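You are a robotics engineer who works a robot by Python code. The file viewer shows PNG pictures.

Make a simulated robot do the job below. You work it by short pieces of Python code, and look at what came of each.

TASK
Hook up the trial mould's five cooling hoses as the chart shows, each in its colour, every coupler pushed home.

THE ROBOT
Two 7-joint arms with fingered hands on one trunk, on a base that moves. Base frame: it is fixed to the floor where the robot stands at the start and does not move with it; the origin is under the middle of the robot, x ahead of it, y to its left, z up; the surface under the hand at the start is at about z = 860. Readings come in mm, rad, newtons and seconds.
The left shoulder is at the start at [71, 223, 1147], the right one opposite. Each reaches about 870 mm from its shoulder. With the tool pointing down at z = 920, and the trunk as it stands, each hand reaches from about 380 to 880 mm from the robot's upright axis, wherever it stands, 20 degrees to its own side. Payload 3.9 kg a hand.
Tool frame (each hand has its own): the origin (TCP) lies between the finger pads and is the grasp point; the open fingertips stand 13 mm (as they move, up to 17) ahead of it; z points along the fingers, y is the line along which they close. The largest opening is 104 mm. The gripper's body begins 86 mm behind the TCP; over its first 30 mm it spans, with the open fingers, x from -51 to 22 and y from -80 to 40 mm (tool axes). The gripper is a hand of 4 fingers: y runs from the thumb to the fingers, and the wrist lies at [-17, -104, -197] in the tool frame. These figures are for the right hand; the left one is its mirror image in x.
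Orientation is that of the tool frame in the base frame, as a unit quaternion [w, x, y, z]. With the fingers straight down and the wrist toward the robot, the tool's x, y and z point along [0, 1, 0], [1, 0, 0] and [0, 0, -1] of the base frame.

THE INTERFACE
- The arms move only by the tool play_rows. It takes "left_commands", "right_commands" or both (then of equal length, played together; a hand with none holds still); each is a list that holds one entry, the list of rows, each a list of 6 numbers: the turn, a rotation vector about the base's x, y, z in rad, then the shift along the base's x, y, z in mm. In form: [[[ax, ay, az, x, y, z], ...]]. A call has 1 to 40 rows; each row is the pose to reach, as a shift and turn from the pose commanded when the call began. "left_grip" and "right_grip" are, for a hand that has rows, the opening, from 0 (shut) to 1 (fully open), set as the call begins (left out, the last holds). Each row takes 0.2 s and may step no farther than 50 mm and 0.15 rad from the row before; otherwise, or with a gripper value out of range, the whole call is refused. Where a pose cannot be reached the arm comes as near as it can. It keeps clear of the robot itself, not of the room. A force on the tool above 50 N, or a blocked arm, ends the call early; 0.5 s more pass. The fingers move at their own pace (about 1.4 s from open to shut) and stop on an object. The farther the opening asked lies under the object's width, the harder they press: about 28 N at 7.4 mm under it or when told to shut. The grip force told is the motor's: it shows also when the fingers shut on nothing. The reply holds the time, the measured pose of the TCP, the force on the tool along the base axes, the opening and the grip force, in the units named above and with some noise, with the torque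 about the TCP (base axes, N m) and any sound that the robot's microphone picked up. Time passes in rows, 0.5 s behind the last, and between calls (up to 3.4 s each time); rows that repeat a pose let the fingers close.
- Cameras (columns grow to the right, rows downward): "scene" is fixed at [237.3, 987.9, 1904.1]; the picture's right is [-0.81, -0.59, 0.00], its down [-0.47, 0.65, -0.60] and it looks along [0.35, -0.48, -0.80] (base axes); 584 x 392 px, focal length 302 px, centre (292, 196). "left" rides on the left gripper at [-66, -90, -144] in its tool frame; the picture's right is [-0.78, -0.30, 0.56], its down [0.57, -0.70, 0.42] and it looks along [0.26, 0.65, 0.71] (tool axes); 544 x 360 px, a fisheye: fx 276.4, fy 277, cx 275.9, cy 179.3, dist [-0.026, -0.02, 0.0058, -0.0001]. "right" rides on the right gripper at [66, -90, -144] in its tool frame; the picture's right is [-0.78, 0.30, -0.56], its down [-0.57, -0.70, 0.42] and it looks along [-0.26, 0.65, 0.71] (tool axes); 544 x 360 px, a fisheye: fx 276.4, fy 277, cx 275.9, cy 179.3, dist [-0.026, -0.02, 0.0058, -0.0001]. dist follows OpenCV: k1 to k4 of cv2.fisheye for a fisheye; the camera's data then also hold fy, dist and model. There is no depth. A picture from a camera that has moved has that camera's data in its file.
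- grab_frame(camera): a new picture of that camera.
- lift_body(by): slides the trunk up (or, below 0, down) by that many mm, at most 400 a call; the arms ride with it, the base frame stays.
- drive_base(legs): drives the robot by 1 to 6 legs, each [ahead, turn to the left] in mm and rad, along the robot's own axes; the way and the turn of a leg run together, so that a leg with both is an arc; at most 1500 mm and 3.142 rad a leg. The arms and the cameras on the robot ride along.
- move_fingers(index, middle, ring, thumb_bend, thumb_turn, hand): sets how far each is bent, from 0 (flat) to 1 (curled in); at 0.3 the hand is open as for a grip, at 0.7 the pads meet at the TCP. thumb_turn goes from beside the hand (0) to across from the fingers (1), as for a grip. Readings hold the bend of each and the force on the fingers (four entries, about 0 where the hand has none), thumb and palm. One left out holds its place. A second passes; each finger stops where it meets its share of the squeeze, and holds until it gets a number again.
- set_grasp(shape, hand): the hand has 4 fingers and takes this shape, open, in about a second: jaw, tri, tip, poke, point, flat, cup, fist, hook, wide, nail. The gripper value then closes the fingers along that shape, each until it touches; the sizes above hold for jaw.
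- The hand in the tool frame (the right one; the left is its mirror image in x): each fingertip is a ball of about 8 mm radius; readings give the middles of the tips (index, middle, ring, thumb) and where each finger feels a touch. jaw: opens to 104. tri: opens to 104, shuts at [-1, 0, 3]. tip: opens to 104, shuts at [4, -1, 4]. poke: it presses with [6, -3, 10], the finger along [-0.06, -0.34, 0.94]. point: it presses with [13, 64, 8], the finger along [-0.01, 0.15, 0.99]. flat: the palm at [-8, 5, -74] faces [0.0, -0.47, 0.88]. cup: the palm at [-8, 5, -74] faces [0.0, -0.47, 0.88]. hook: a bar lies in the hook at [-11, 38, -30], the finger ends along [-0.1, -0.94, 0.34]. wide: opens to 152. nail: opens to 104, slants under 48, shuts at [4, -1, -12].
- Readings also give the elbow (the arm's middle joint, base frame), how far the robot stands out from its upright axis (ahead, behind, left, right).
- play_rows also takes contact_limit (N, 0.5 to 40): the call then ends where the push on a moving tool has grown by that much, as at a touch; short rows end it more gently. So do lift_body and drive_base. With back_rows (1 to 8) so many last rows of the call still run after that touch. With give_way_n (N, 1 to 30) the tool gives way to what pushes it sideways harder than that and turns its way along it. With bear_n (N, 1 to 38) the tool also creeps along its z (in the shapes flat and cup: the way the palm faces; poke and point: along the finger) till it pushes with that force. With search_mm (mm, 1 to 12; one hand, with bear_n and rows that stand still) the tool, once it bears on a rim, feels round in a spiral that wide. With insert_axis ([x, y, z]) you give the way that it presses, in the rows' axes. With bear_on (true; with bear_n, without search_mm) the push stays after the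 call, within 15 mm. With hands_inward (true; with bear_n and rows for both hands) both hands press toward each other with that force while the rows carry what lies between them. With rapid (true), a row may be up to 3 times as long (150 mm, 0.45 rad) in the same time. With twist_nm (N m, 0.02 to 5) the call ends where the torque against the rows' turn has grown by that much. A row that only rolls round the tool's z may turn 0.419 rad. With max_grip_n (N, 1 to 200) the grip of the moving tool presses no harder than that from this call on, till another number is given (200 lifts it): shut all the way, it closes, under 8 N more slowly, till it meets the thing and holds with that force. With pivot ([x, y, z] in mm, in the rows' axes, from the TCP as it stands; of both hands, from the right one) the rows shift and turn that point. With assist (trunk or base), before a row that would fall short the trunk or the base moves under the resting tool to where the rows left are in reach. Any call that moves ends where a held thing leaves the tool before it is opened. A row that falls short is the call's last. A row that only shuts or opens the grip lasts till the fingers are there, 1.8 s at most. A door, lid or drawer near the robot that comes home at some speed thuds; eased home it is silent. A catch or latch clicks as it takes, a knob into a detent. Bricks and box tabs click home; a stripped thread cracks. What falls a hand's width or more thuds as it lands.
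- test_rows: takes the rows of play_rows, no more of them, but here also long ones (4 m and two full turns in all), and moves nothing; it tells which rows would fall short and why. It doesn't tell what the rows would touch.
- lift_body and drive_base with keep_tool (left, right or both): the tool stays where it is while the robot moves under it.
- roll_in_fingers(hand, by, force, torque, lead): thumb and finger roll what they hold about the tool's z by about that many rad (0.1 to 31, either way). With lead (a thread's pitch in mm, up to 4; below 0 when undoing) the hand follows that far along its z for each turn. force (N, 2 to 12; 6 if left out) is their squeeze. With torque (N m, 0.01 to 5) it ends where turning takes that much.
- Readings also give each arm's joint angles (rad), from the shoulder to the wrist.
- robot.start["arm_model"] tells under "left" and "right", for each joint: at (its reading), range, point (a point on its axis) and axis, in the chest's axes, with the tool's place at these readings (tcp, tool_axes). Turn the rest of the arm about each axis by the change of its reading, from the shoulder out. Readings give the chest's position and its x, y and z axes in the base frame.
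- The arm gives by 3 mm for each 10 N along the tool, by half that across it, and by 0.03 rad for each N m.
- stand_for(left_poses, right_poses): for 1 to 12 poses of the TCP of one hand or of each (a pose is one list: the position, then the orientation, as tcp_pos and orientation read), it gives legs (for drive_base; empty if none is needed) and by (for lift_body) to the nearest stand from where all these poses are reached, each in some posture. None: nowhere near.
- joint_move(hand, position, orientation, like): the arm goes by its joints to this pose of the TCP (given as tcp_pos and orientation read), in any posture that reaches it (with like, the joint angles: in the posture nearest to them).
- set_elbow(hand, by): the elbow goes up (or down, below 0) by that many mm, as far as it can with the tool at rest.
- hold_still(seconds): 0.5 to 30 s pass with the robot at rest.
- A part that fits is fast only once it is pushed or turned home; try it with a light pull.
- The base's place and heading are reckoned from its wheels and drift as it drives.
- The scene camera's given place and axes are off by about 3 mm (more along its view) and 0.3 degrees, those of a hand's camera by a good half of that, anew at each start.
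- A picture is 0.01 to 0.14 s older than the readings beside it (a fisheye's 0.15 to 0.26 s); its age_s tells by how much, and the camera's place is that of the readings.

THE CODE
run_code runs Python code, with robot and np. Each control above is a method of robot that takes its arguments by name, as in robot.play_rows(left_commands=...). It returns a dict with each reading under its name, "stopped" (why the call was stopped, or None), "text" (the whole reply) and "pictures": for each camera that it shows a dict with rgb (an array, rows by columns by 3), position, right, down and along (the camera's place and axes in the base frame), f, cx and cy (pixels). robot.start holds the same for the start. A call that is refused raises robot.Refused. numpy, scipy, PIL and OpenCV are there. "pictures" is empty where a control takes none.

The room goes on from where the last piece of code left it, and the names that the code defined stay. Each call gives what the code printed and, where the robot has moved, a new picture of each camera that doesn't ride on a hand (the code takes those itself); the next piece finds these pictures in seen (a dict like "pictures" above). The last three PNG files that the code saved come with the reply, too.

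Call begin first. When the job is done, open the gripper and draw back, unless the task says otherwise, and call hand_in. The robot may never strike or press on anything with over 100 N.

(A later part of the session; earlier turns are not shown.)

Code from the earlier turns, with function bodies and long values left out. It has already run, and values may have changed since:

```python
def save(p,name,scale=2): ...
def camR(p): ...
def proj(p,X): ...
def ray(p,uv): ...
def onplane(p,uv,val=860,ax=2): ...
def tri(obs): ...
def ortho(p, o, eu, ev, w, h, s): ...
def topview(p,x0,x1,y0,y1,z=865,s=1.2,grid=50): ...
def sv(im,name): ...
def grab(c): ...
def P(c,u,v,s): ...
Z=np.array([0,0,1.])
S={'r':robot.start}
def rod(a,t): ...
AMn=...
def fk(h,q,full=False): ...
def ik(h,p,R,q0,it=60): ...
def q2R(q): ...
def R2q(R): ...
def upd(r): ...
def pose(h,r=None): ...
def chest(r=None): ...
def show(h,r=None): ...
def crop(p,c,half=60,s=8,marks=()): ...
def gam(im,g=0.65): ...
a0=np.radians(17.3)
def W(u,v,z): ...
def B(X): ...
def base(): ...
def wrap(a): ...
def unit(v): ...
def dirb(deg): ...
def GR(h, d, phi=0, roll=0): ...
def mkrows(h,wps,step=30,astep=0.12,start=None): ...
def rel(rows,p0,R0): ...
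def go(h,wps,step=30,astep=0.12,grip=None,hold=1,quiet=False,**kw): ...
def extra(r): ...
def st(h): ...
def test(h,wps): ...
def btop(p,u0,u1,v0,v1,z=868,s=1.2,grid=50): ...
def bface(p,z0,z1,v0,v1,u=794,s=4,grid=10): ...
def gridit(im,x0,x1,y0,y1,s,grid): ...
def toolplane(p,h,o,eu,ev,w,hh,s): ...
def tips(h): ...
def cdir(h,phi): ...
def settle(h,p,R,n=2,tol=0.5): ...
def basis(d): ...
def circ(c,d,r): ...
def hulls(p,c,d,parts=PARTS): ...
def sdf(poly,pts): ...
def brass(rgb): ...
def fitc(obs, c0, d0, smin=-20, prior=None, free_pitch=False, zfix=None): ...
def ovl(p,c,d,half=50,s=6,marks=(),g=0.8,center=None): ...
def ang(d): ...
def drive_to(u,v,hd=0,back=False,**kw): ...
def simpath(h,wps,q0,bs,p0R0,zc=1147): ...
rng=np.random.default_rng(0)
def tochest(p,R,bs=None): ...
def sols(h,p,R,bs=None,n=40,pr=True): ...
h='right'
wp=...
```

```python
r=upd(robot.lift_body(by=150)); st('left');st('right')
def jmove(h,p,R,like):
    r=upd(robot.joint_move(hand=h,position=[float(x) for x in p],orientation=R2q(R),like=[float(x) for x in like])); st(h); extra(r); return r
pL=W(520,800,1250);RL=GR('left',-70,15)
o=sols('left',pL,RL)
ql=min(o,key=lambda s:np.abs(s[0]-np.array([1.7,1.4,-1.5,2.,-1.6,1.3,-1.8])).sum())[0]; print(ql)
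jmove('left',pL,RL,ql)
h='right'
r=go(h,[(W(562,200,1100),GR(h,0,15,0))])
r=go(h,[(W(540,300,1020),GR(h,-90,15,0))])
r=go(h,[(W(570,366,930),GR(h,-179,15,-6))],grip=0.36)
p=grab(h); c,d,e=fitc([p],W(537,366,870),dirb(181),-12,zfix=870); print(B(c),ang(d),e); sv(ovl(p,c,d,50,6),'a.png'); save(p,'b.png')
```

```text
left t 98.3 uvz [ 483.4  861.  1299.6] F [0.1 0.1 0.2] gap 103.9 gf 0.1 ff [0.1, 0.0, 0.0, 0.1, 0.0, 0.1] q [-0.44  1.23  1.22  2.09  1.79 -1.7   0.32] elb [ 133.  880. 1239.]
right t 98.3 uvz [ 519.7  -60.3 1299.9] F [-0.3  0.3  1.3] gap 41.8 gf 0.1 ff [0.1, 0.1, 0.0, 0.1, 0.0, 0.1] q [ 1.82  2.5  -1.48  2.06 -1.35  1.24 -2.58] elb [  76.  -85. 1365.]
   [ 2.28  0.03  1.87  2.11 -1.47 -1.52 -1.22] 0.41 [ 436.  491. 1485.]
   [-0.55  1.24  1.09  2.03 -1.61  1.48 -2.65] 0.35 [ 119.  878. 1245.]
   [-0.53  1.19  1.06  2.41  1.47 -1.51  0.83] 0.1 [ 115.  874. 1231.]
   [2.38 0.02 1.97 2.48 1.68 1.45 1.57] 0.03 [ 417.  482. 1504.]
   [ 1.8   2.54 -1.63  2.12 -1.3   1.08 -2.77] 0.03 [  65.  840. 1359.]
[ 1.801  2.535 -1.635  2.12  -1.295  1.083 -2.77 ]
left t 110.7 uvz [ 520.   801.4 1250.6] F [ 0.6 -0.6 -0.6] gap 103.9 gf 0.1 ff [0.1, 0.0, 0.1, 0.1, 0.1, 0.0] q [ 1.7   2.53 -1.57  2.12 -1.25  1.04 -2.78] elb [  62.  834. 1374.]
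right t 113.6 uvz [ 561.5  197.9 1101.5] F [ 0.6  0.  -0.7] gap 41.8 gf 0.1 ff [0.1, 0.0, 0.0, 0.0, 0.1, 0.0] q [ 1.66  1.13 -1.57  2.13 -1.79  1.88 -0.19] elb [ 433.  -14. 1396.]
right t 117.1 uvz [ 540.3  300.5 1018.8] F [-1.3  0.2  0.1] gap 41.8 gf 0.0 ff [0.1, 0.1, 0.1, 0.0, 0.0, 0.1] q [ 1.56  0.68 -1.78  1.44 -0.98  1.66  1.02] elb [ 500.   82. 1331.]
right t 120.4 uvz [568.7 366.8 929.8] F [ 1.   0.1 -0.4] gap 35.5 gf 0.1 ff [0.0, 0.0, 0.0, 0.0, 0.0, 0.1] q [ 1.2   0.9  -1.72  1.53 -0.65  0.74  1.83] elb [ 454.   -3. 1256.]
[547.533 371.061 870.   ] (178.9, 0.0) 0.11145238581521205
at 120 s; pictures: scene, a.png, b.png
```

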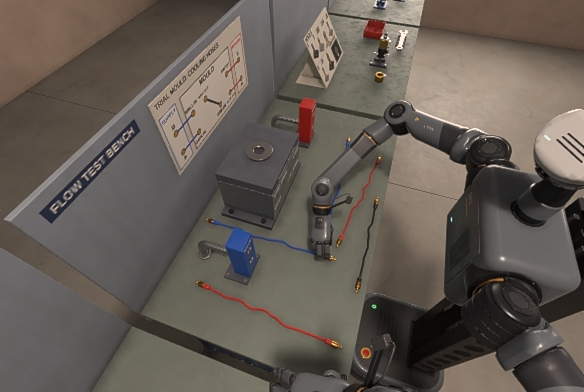

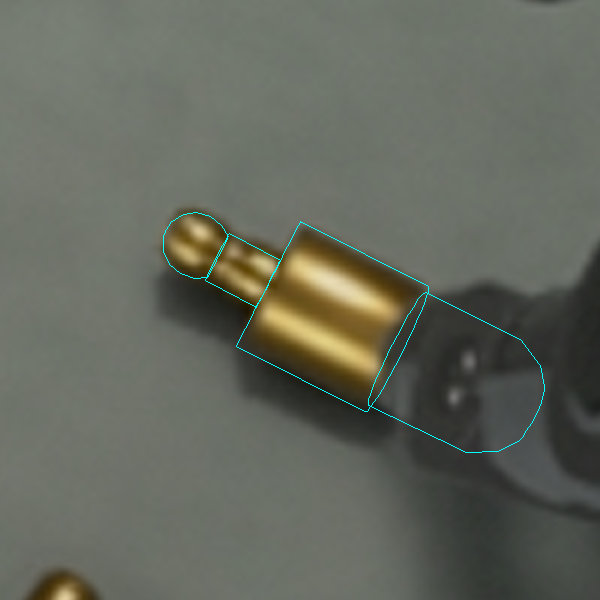

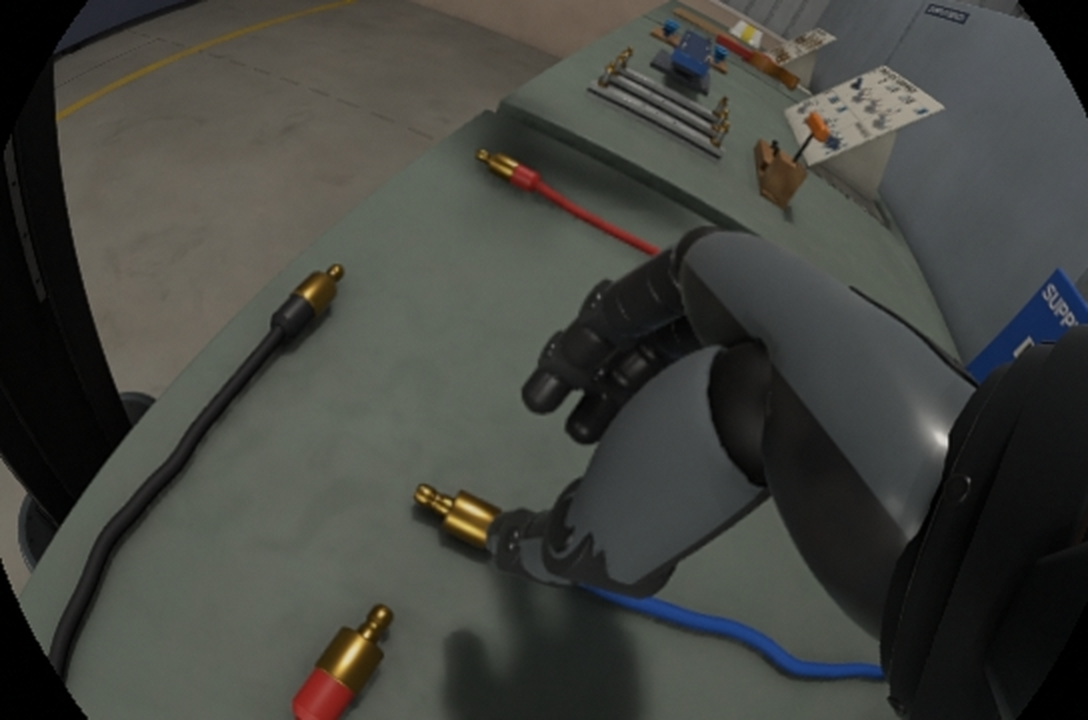

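```python
HELD={}
def pick(h,c,d,phi=15,roll=-6,back=24.5,op=0.36,lift=40):
    t=c-(back+4)*d; t[2]=912
    go(h,(t,GR(h,d,phi,roll)),step=15,grip=op,hold=3,quiet=True)
    p=grab(h); c,d,e=fitc([p],c,d,-10,zfix=870.5); print('fit',B(c),ang(d),round(e,3)); i1=ovl(p,c,d,45,6)
    if e>0.2: sv(i1,'a.png'); print('bad fit'); return None
    R=GR(h,d,phi,roll); t=c-back*d; t[2]=886
    go(h,(t,R),step=8,hold=1,quiet=True); settle(h,t,R,1,0.7)
    t2=t.copy(); t2[2]=872
    r=go(h,(t2,R),step=2,contact_limit=1.5,hold=0)
    if pose(h)[0][2]>879.5: sv(np.hstack([i1,ovl(grab(h),c,d,45,6)]),'a.png'); print('touch too high'); return None
    r=upd(robot.play_rows(**{h+'_commands':[[[0,0,0,0,0,0.2]]*6],h+'_grip':0})); st(h); extra(r); print(r.get(h+'_touch'))
    p=grab(h); c,d,e=fitc([p],c,d,-9,zfix=870.5); i2=ovl(p,c,d,45,6); t,R=pose(h)
    HELD[h]=(R.T@(c-t),R.T@d); print('held',HELD[h],round(e,3))
    r=go(h,(t+lift*Z,None),step=8,hold=2)
    p=grab(h); i3=ovl(p,*held(h),45,6)
    sv(np.hstack([i1,i2,i3]),'a.png'); return True
def held(h): t,R=pose(h); return t+R@HELD[h][0],R@HELD[h][1]
pick('right',c,d)
```

```text
fit [547.079 369.216 870.5  ] (178.3, 0.0) 0.11
!! stopped in row 7 (right hand): the force on the tool changed by as much as was asked; the commanded pose now lies on the row's line, as far along as the tool got err 4.9 0.3 left rows 0
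right t 125.3 uvz [569.7 369.5 876.4] F [-0.5 -0.3  0.6] gap 35.7 gf 0.0 ff [0.1, 0.0, 0.1, 0.0, 0.4, 0.0] q [ 1.11  0.83 -1.73  1.43 -0.64  0.68  1.77] elb [ 449.    8. 1224.]
  >> stopped in row 7 (right hand): the force on the tool changed by as much as was asked; the commanded pose now lies on the row's line, as far along as the tool got
right t 127.8 uvz [571.7 368.  877.2] F [0.2 0.1 0.9] gap 10.6 gf 19.4 ff [8.2, 8.3, 0.0, 0.0, 16.4, 0.0] q [ 1.1   0.83 -1.73  1.43 -0.64  0.69  1.77] elb [ 449.    8. 1224.]
[[7.8, 9.5, 5.4], [-10.5, 8.9, 4.2], None, [-0.8, -7.7, 4.6]]
held (array([21.222,  3.933, 13.231]), array([0.96 , 0.066, 0.271])) 0.108
right t 129.3 uvz [570.6 367.  916.6] F [ 0.1  0.  -0.2] gap 10.6 gf 19.6 ff [7.1, 8.2, 0.0, 0.0, 15.3, 0.0] q [ 1.18  0.9  -1.73  1.52 -0.65  0.7   1.84] elb [ 451.   -2. 1251.]
at 129 s; pictures: scene, a.png
```

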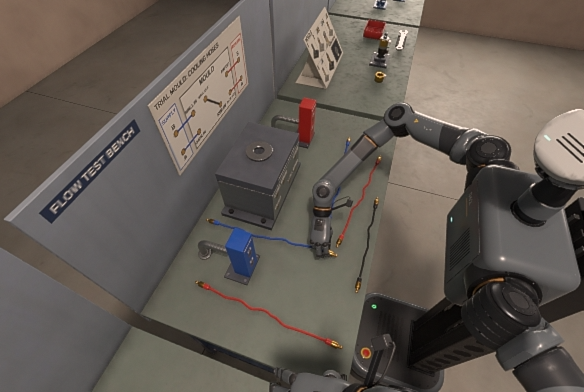

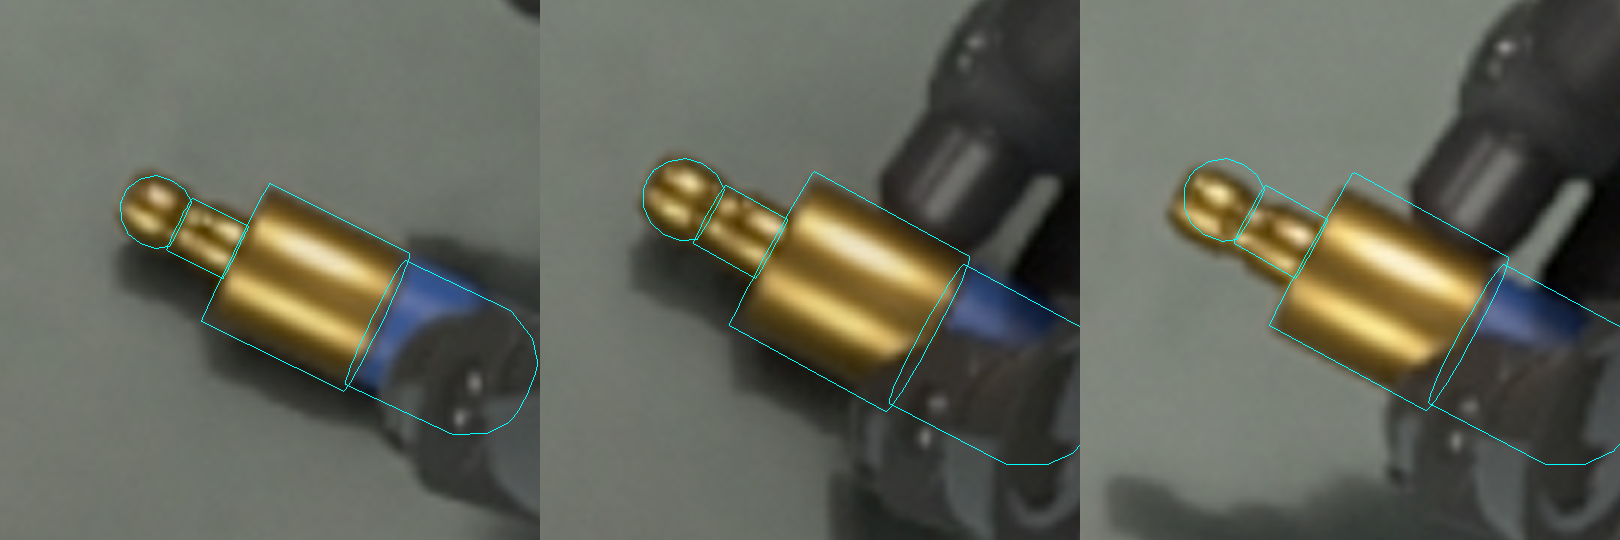

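```python
r=go(h,[(W(500,375,1000),GR(h,-175,15,0)),(W(410,400,1120),GR(h,-165,15,0))],step=20)
Ps=grab('scene'); sv(btop(Ps,380,1100,-100,760,868,1.2),'a.png'); p=grab(h); sv(np.hstack([ovl(p,*held(h),45,6),crop(Ps,W(650,380,950),90,3)]),'b.png')
```

```text
right t 132.8 uvz [ 409.9  401.9 1118.9] F [-2.1  0.4 -0.9] gap 10.2 gf 19.7 ff [7.8, 8.4, 0.0, 0.1, 16.4, 0.0] q [ 1.68  1.11 -1.71  2.16 -0.77  0.81  2.34] elb [ 438.  -10. 1390.]
at 133 s; pictures: scene, a.png, b.png
```

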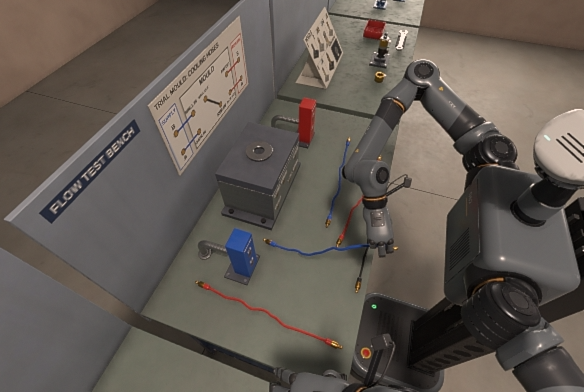

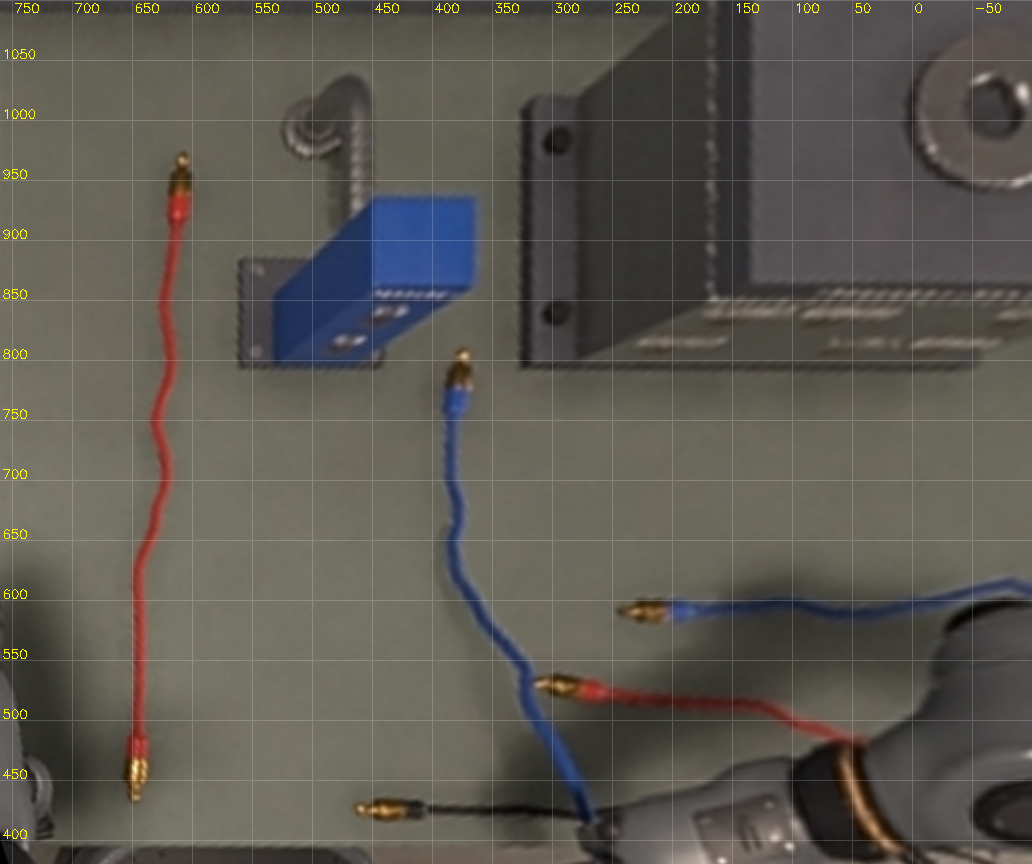

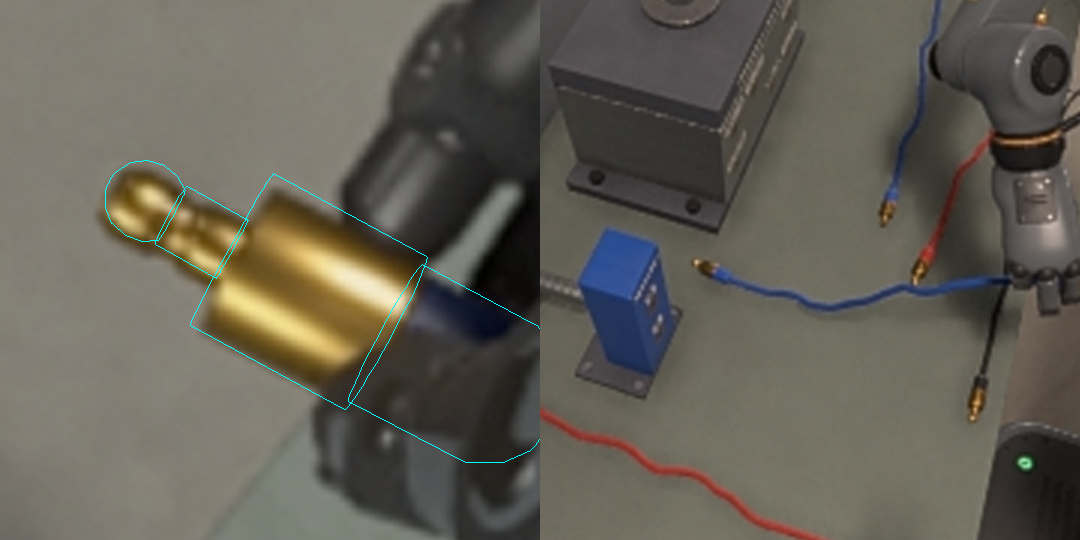

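```python
r=go(h,[(W(410,450,1240),GR(h,-140,15,0))],step=15)
Ps=grab('scene'); sv(btop(Ps,380,1100,-100,760,868,1.2),'a.png'); p=grab(h); sv(np.hstack([ovl(p,*held(h),45,6),crop(Ps,W(650,380,950),90,3)]),'b.png')
```

```text
!! stopped in row 7 (right hand): the held thing left the tool; the commanded pose is now the measured one err 49.4 9.6 left rows 0
right t 134.6 uvz [ 411.2  430.  1194.9] F [-1.2 -0.4  0.4] gap 0.2 gf 0.1 ff [0.0, 0.0, 0.0, 0.0, 0.1, 0.0] q [ 1.78  0.95 -1.56  1.98 -0.61  1.09  2.22] elb [ 460.   36. 1411.]
  >> heard: thud
  >> stopped in row 7 (right hand): the held thing left the tool; the commanded pose is now the measured one
at 136 s; pictures: scene, a.png, b.png
```

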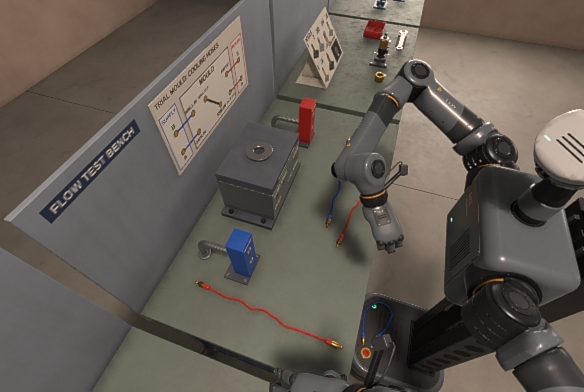

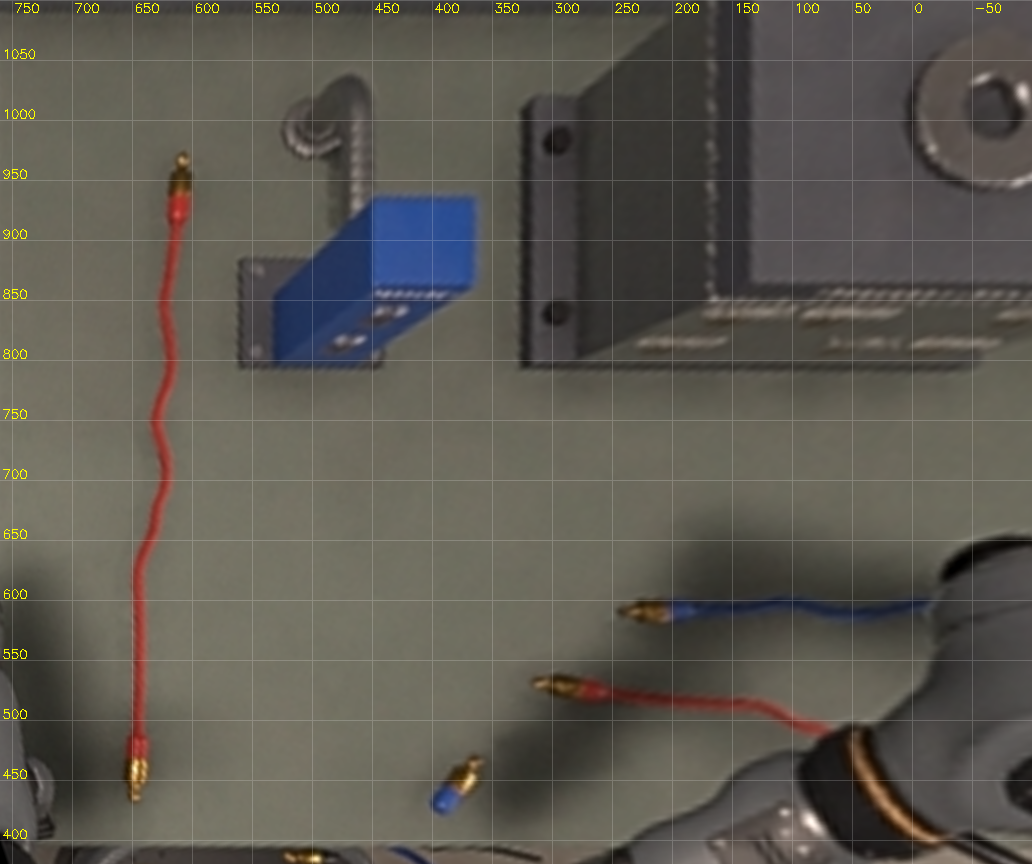

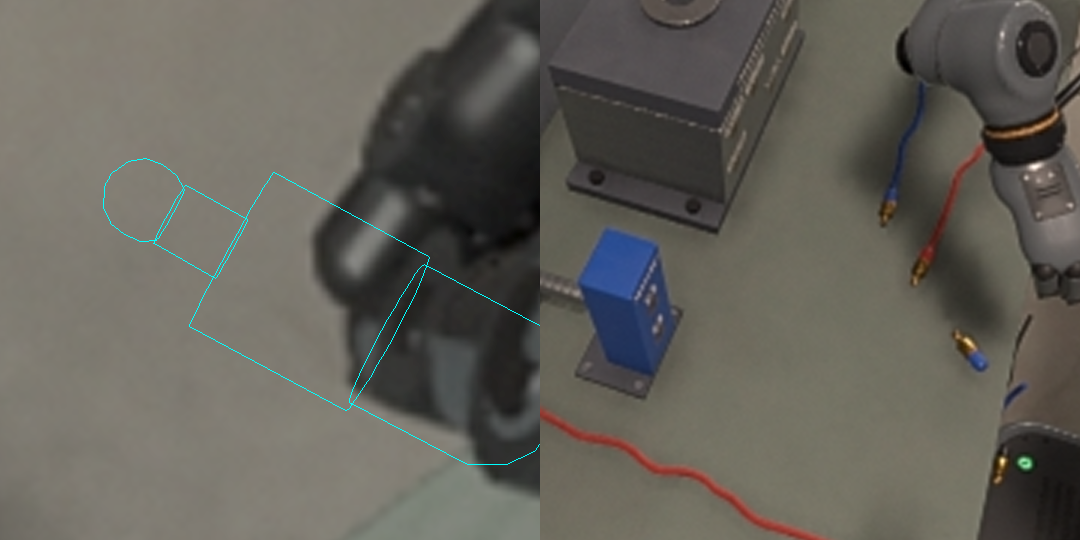

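```python
r=upd(robot.hold_still(seconds=2)); extra(r)
Ps=grab('scene'); sv(gam(crop(Ps,(385,325),65,9),0.55),'a.png'); p=grab('right'); save(p,'b.png'); save(grab('left'),'c.png')
```

```text
at 138 s; pictures: scene, a.png, b.png, c.png
```

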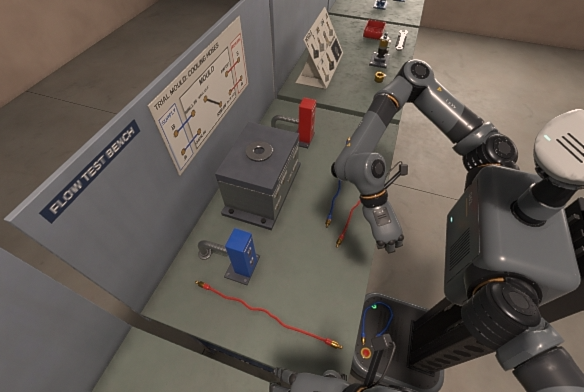

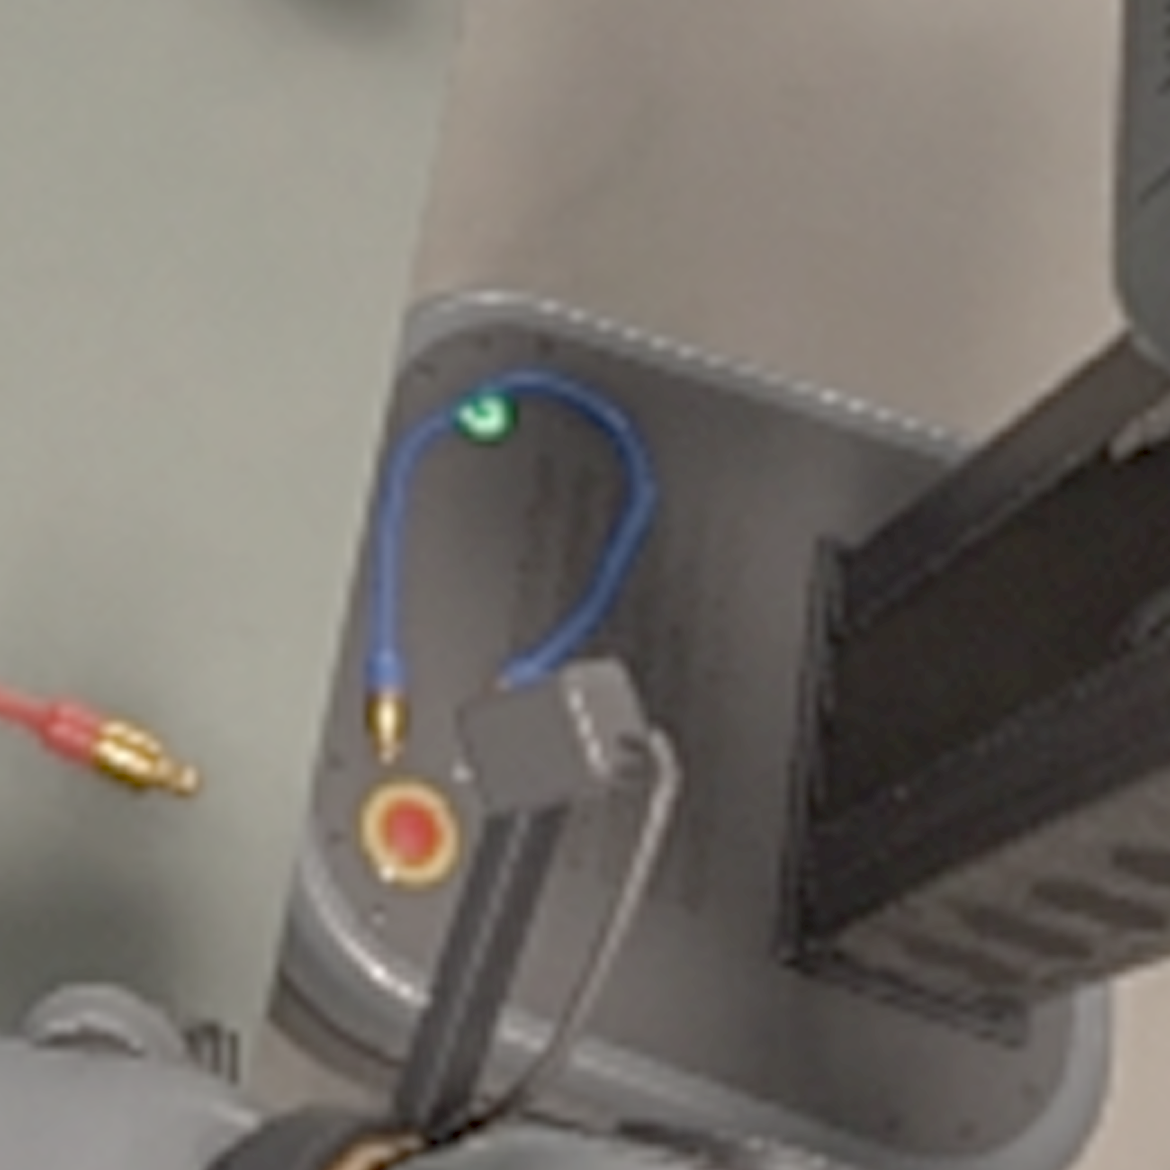

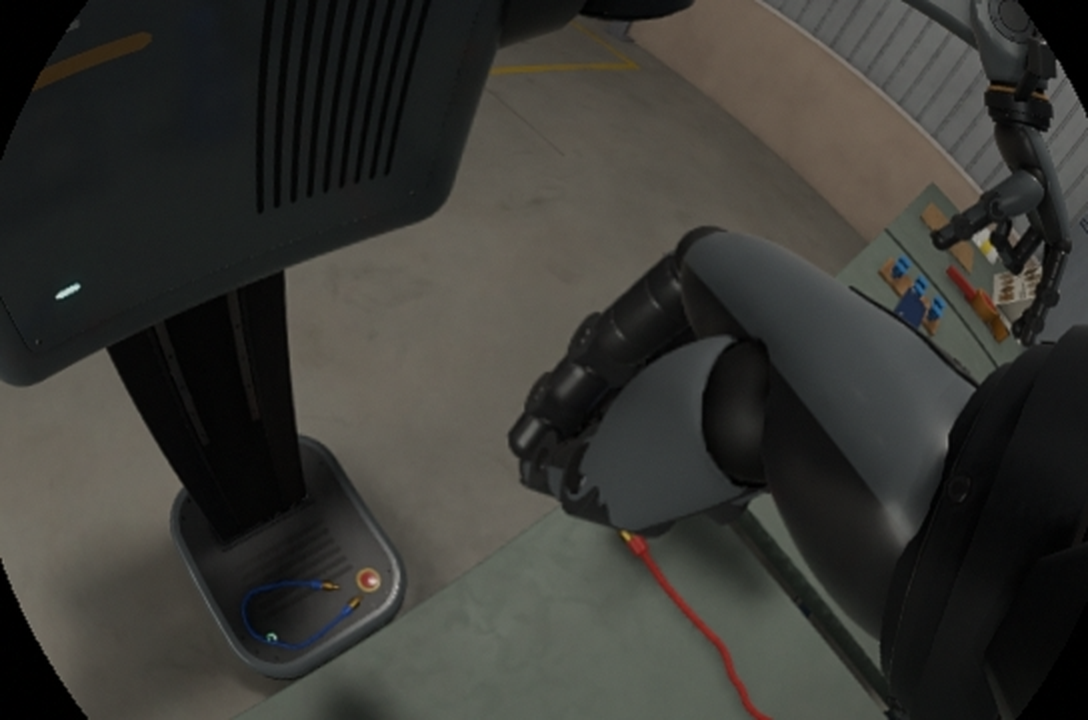

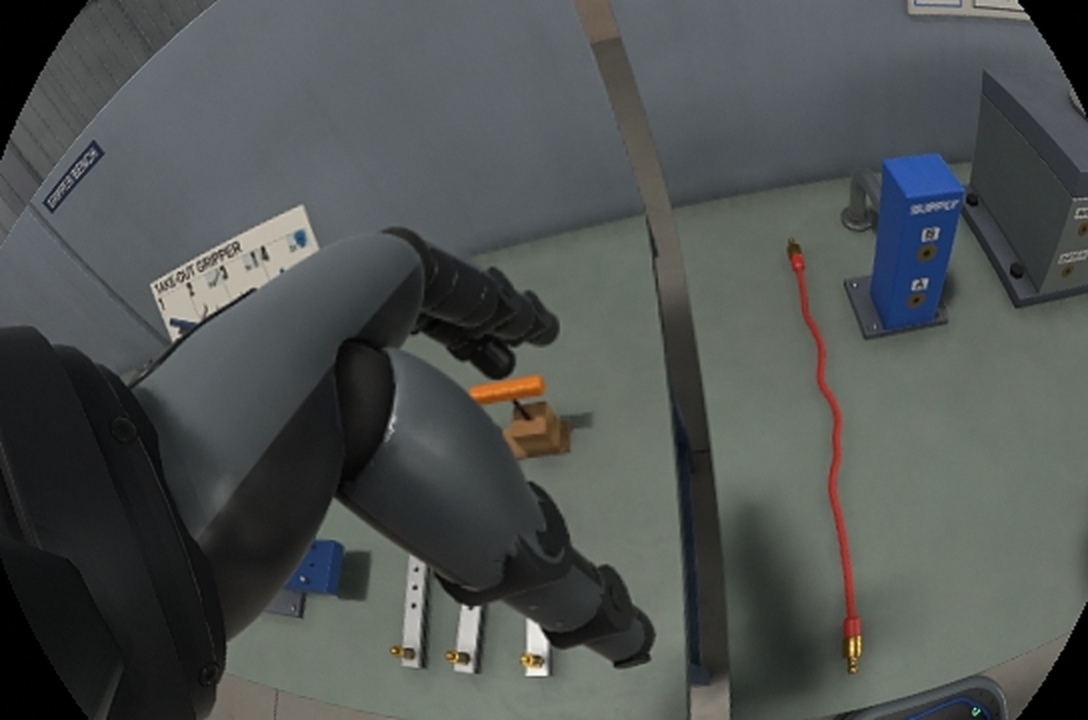

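```python
r=go('right',[(W(520,300,1200),GR('right',-90,15,0)),(W(560,150,1250),GR('right',0,15,0))],grip=0.5)
h='left'
Rl=GR('left',-120,0)
wp=[(W(400,850,1100),GR('left',-100,0)),(W(250,900,1000),Rl),(W(250,880,780),Rl)]
simpath(h,wp,S['r']['left_joint angles'],(127,374,0),pose(h),1297)
t_=test('left',wp)
```

```text
right t 143.3 uvz [ 560.4  149.4 1250.7] F [ 0.4  0.8 -0.1] gap 51.5 gf 0.0 ff [0.0, 0.1, 0.0, 0.0, 0.0, 0.0] q [ 2.42  1.4  -2.03  2.13 -1.49  1.82 -0.55] elb [ 323.  -38. 1506.]
[ 400.  850. 1100.] err 181.1 margin 0.03 [ 1.71  2.54 -2.03  2.28 -1.36  0.96 -2.97]
[ 250.  900. 1000.] err 297.6 margin 0.03 [ 1.51  2.54 -2.32  2.18 -1.33  0.84 -2.97]
[250. 880. 780.] err 481.9 margin 0.03 [ 2.1   2.54 -2.54  1.84 -1.28  0.73 -2.97]
left hand would fall short: row 1, 2, 3, 4, 5, 6 (row 1: joint 2 at its end (1 is at the shoulder); short by 87.0 mm and 0.244 rad; another posture of the arm reaches the last pose; with assist the robot looks for a place from which the rows are in reach)
left fingertips at the last pose, as now bent (base frame): [[31.0, 889.0, 778.0], [37.0, 911.0, 777.0], [-25.0, 944.0, 835.0], [-83.0, 927.0, 780.0]]
at 143 s; pictures: scene
```

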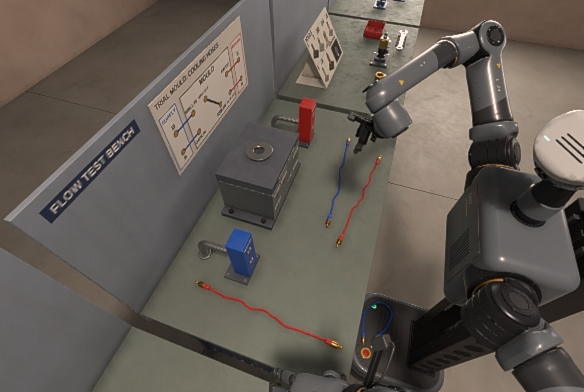

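```python
r=upd(robot.drive_base(legs=[[-350,0]],contact_limit=20)); extra(r); b=base(); print(B([b[0],b[1],0]))
r=go('right',[(W(200,200,1100),GR('right',75,15,0))])
p=grab('right'); save(p,'b.png'); Ps=grab('scene'); 
sv(gam(btop(p,-300,900,-300,900,10,1.0),0.55),'a.png')
```

```text
[-225.959  376.842    0.   ]
right t 153.4 uvz [ 199.5  199.7 1098.9] F [ 0.2 -0.1 -0.8] gap 51.5 gf 0.1 ff [0.1, 0.1, 0.0, 0.0, 0.1, 0.0] q [ 2.14  1.78 -2.18  2.48 -2.08  0.89 -1.5 ] elb [ -89. -108. 1422.]
at 153 s; pictures: scene, b.png, a.png
```

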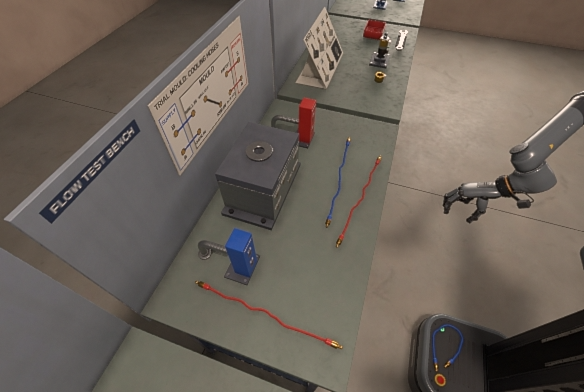

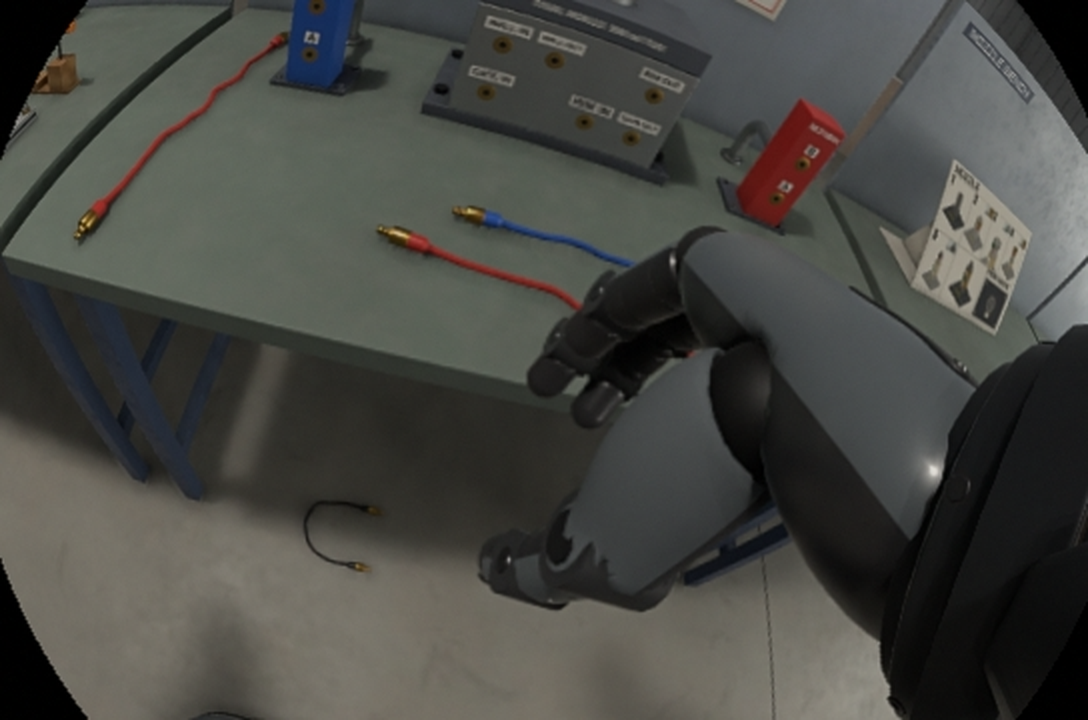

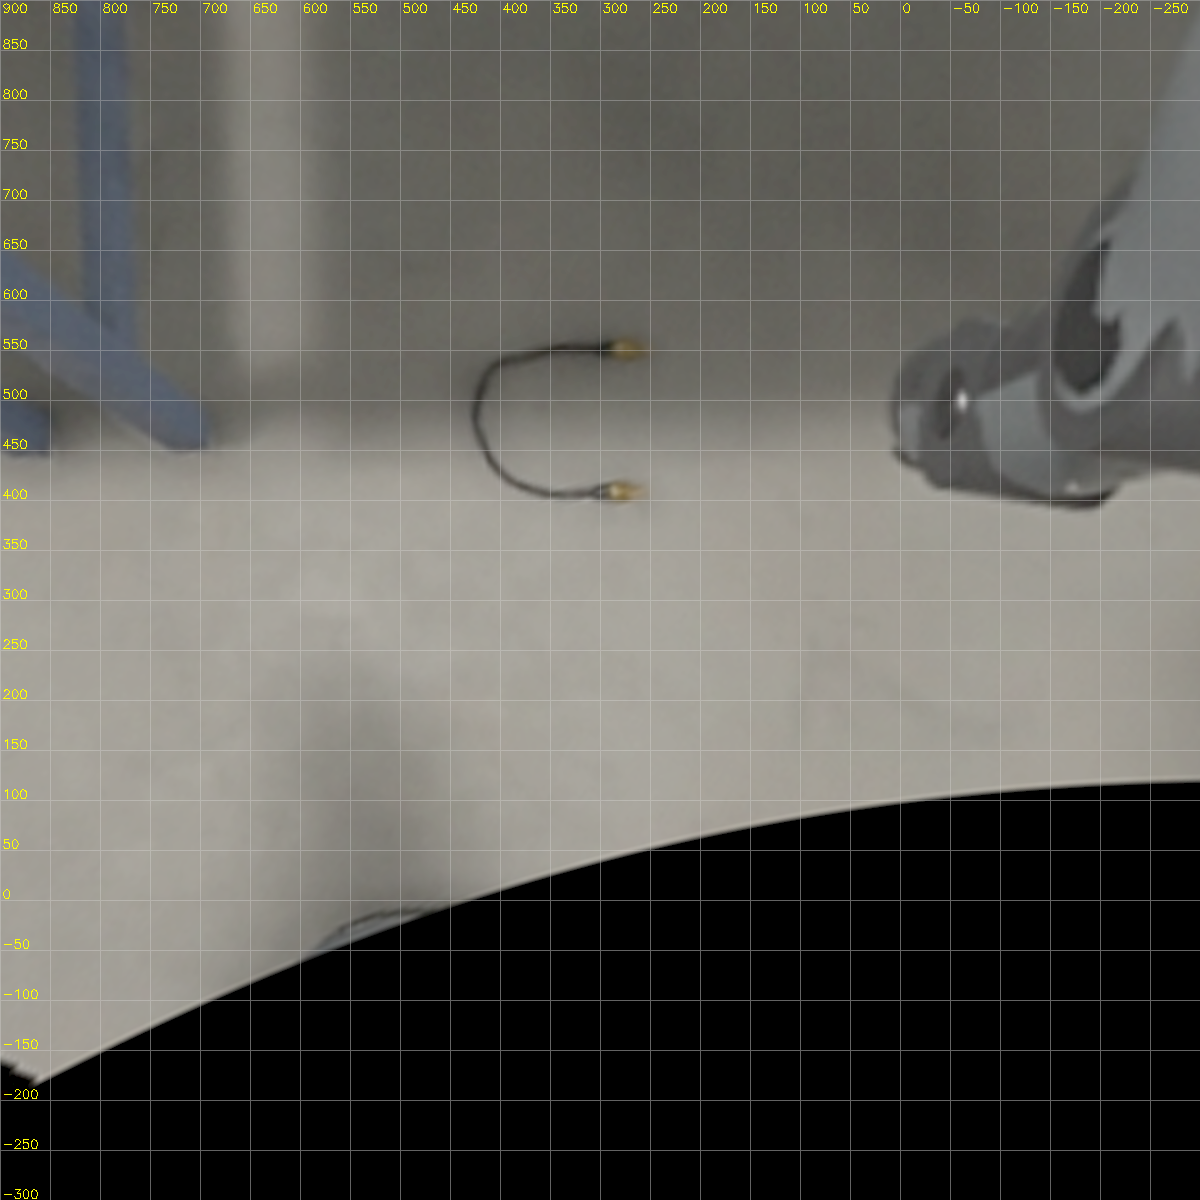

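```python
r=go('right',[(W(230,200,1200),GR('right',60,15,0))])
r=upd(robot.drive_base(legs=[[330,0]],contact_limit=20)); extra(r); b=base(); print(B([b[0],b[1],0]))
h='right'
r=go(h,[(W(600,200,930),GR(h,92,11,-2))],grip=0.36)
p=grab(h); c,d,e=fitc([p],W(600,228,870),dirb(92),-12,zfix=870.5); print(B(c),ang(d),e); sv(ovl(p,c,d,50,6),'a.png'); save(p,'b.png')
```

```text
right t 154.9 uvz [ 230.6  200.5 1200.9] F [0.2 0.2 0.3] gap 51.5 gf 0.1 ff [0.1, 0.0, 0.0, 0.1, 0.0, 0.0] q [ 2.34  1.68 -2.04  2.34 -1.76  1.2  -1.41] elb [ -76.  -88. 1456.]
[104.503 373.521   0.   ]
right t 164.5 uvz [598.8 201.  929.2] F [-1.  -0.3  0. ] gap 35.9 gf 0.0 ff [0.1, 0.1, 0.1, 0.0, 0.1, 0.0] q [ 1.63  1.26 -2.1   2.07 -2.64  0.57 -1.25] elb [ 381.  -56. 1373.]
[602.536 223.248 870.5  ] (90.3, 0.0) 0.10713011039261065
at 164 s; pictures: scene, a.png, b.png
```

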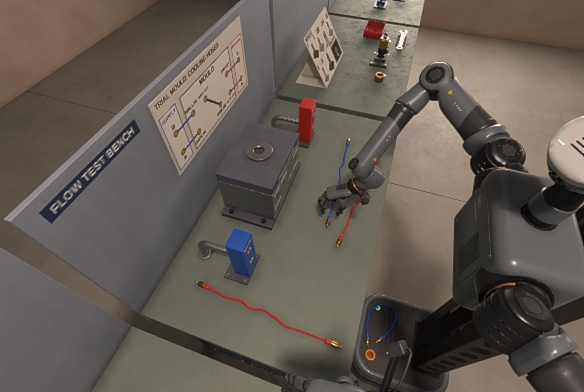

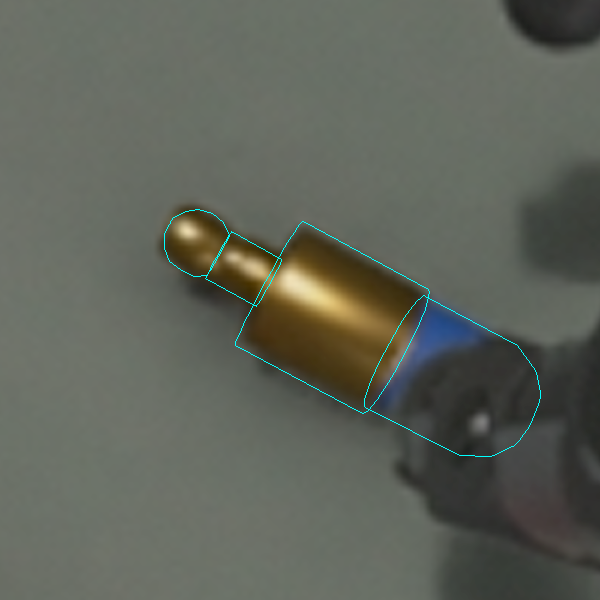

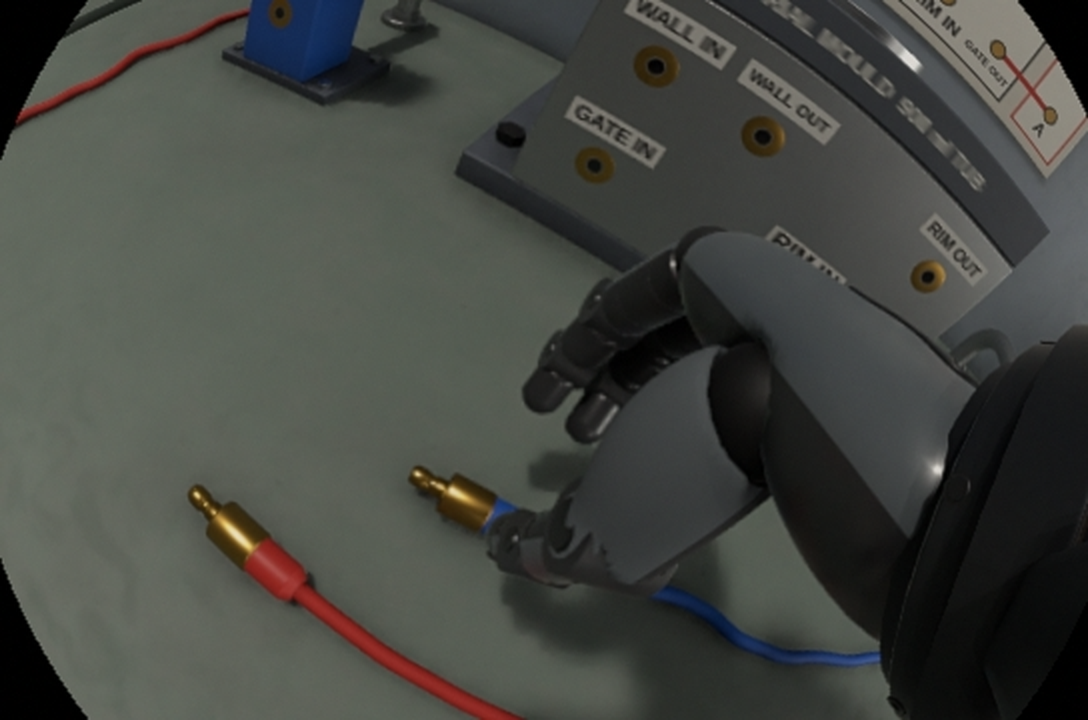

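```python
def pick(h,c,d,phi=11,roll=-2,back=21,op=0.31,lift=40,zs=860,press=0.8,hover=52):
    t=c-(back+6)*d; t[2]=zs+hover
    go(h,(t,GR(h,d,phi,roll)),step=15,grip=op,hold=4,quiet=True)
    p=grab(h); c,d,e=fitc([p],c,d,-10,zfix=zs+10.5); print('fit',B(c),ang(d),round(e,3)); i1=ovl(p,c,d,45,6)
    if e>0.2: sv(i1,'a.png'); print('bad fit'); return None
    R=GR(h,d,phi,roll); t=c-back*d; t[2]=zs+24
    go(h,(t,R),step=8,hold=1,quiet=True); settle(h,t,R,2,0.6)
    t2=t.copy(); t2[2]=zs+10
    r=go(h,(t2,R),step=2,contact_limit=1.5,hold=0)
    print(tips(h)[[0,1,3]].round(1).tolist())
    if pose(h)[0][2]>zs+19.5: sv(np.hstack([i1,ovl(grab(h),c,d,45,6)]),'a.png'); print('touch too high'); return None
    r=upd(robot.play_rows(**{h+'_commands':[[[0,0,0,0,0,-press]]*6],h+'_grip':0})); st(h); extra(r); print(r.get(h+'_touch'))
    p=grab(h); c,d,e=fitc([p],c,d,-7,zfix=zs+10.5); i2=ovl(p,c,d,45,6); t,R=pose(h)
    HELD[h]=(R.T@(c-t),R.T@d); print('held',HELD[h],round(e,3))
    r=go(h,(t+lift*Z,None),step=8,hold=2); print(r.get(h+'_touch'))
    p=grab(h); i3=ovl(p,*held(h),45,6)
    sv(np.hstack([i1,i2,i3]),'a.png'); return True
pick('right',c,d)
ims=[]
for i in range(3):
    r=upd(robot.hold_still(seconds=5)); st(h); print(r.get(h+'_touch')); ims.append(ovl(grab(h),*held(h),45,6))
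sv(np.hstack(ims),'b.png')
```

```text
fit [601.575 224.274 870.5  ] (90.6, 0.0) 0.112
!! stopped in row 7 (right hand): the force on the tool changed by as much as was asked; the commanded pose now lies on the row's line, as far along as the tool got err 4.1 0.3 left rows 0
right t 170.3 uvz [601.5 205.1 873.7] F [-0.4 -0.3  0.5] gap 31.7 gf 0.0 ff [0.0, 0.2, 0.0, 0.0, 0.3, 0.0] q [ 1.44  1.16 -2.01  1.98 -2.79  0.62 -1.14] elb [ 402.  -44. 1326.]
  >> stopped in row 7 (right hand): the force on the tool changed by as much as was asked; the commanded pose now lies on the row's line, as far along as the tool got
[[625.0, 214.7, 872.2], [625.7, 195.3, 868.9], [577.3, 206.4, 870.2]]
right t 172.0 uvz [601.5 205.4 873.6] F [0.5 0.2 3. ] gap 10.3 gf 27.8 ff [14.8, 14.0, 0.0, 0.0, 27.7, 0.0] q [ 1.44  1.16 -2.01  1.98 -2.79  0.62 -1.14] elb [ 402.  -44. 1326.]
[[7.9, 9.0, 6.0], [-12.3, 8.1, 4.2], None, [-0.5, -9.3, 3.1]]
held (array([18.078,  0.866,  6.646]), array([ 0.982, -0.024,  0.186])) 0.103
right t 173.6 uvz [603.  202.8 913.5] F [-0.7  0.5 -0.4] gap 9.5 gf 19.6 ff [10.2, 8.6, 0.0, 0.1, 19.1, 0.1] q [ 1.55  1.23 -2.04  2.04 -2.68  0.61 -1.22] elb [ 390.  -54. 1360.]
[[8.9, 8.3, 5.8], [-11.3, 7.7, 3.3], None, [-1.4, -10.0, 3.3]]
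right t 178.6 uvz [602.8 202.8 913.4] F [ 0.1 -0.2 -0.5] gap 9.9 gf 19.7 ff [11.0, 7.6, 0.0, 0.0, 19.0, 0.0] q [ 1.55  1.23 -2.04  2.04 -2.68  0.61 -1.22] elb [ 390.  -54. 1360.]
[[8.3, 8.0, 5.3], [-11.2, 8.4, 2.7], None, [0.2, -9.5, 3.8]]
right t 183.6 uvz [602.8 202.8 913.4] F [ 0.  -0.1 -0.5] gap 10.3 gf 19.5 ff [11.8, 7.5, 0.0, 0.0, 19.9, 0.0] q [ 1.55  1.23 -2.04  2.04 -2.68  0.61 -1.22] elb [ 390.  -54. 1360.]
[[8.1, 7.3, 5.6], [-11.4, 8.4, 3.4], None, [-0.2, -9.5, 2.4]]
right t 188.6 uvz [602.8 202.8 913.4] F [ 0.  -0.2 -0.5] gap 9.8 gf 20.2 ff [11.2, 7.2, 0.0, 0.1, 18.9, 0.0] q [ 1.55  1.23 -2.04  2.04 -2.68  0.61 -1.22] elb [ 390.  -54. 1360.]
[[8.0, 7.9, 4.9], [-11.1, 7.2, 3.0], None, [0.2, -9.8, 3.2]]
at 189 s; pictures: scene, a.png, b.png
```

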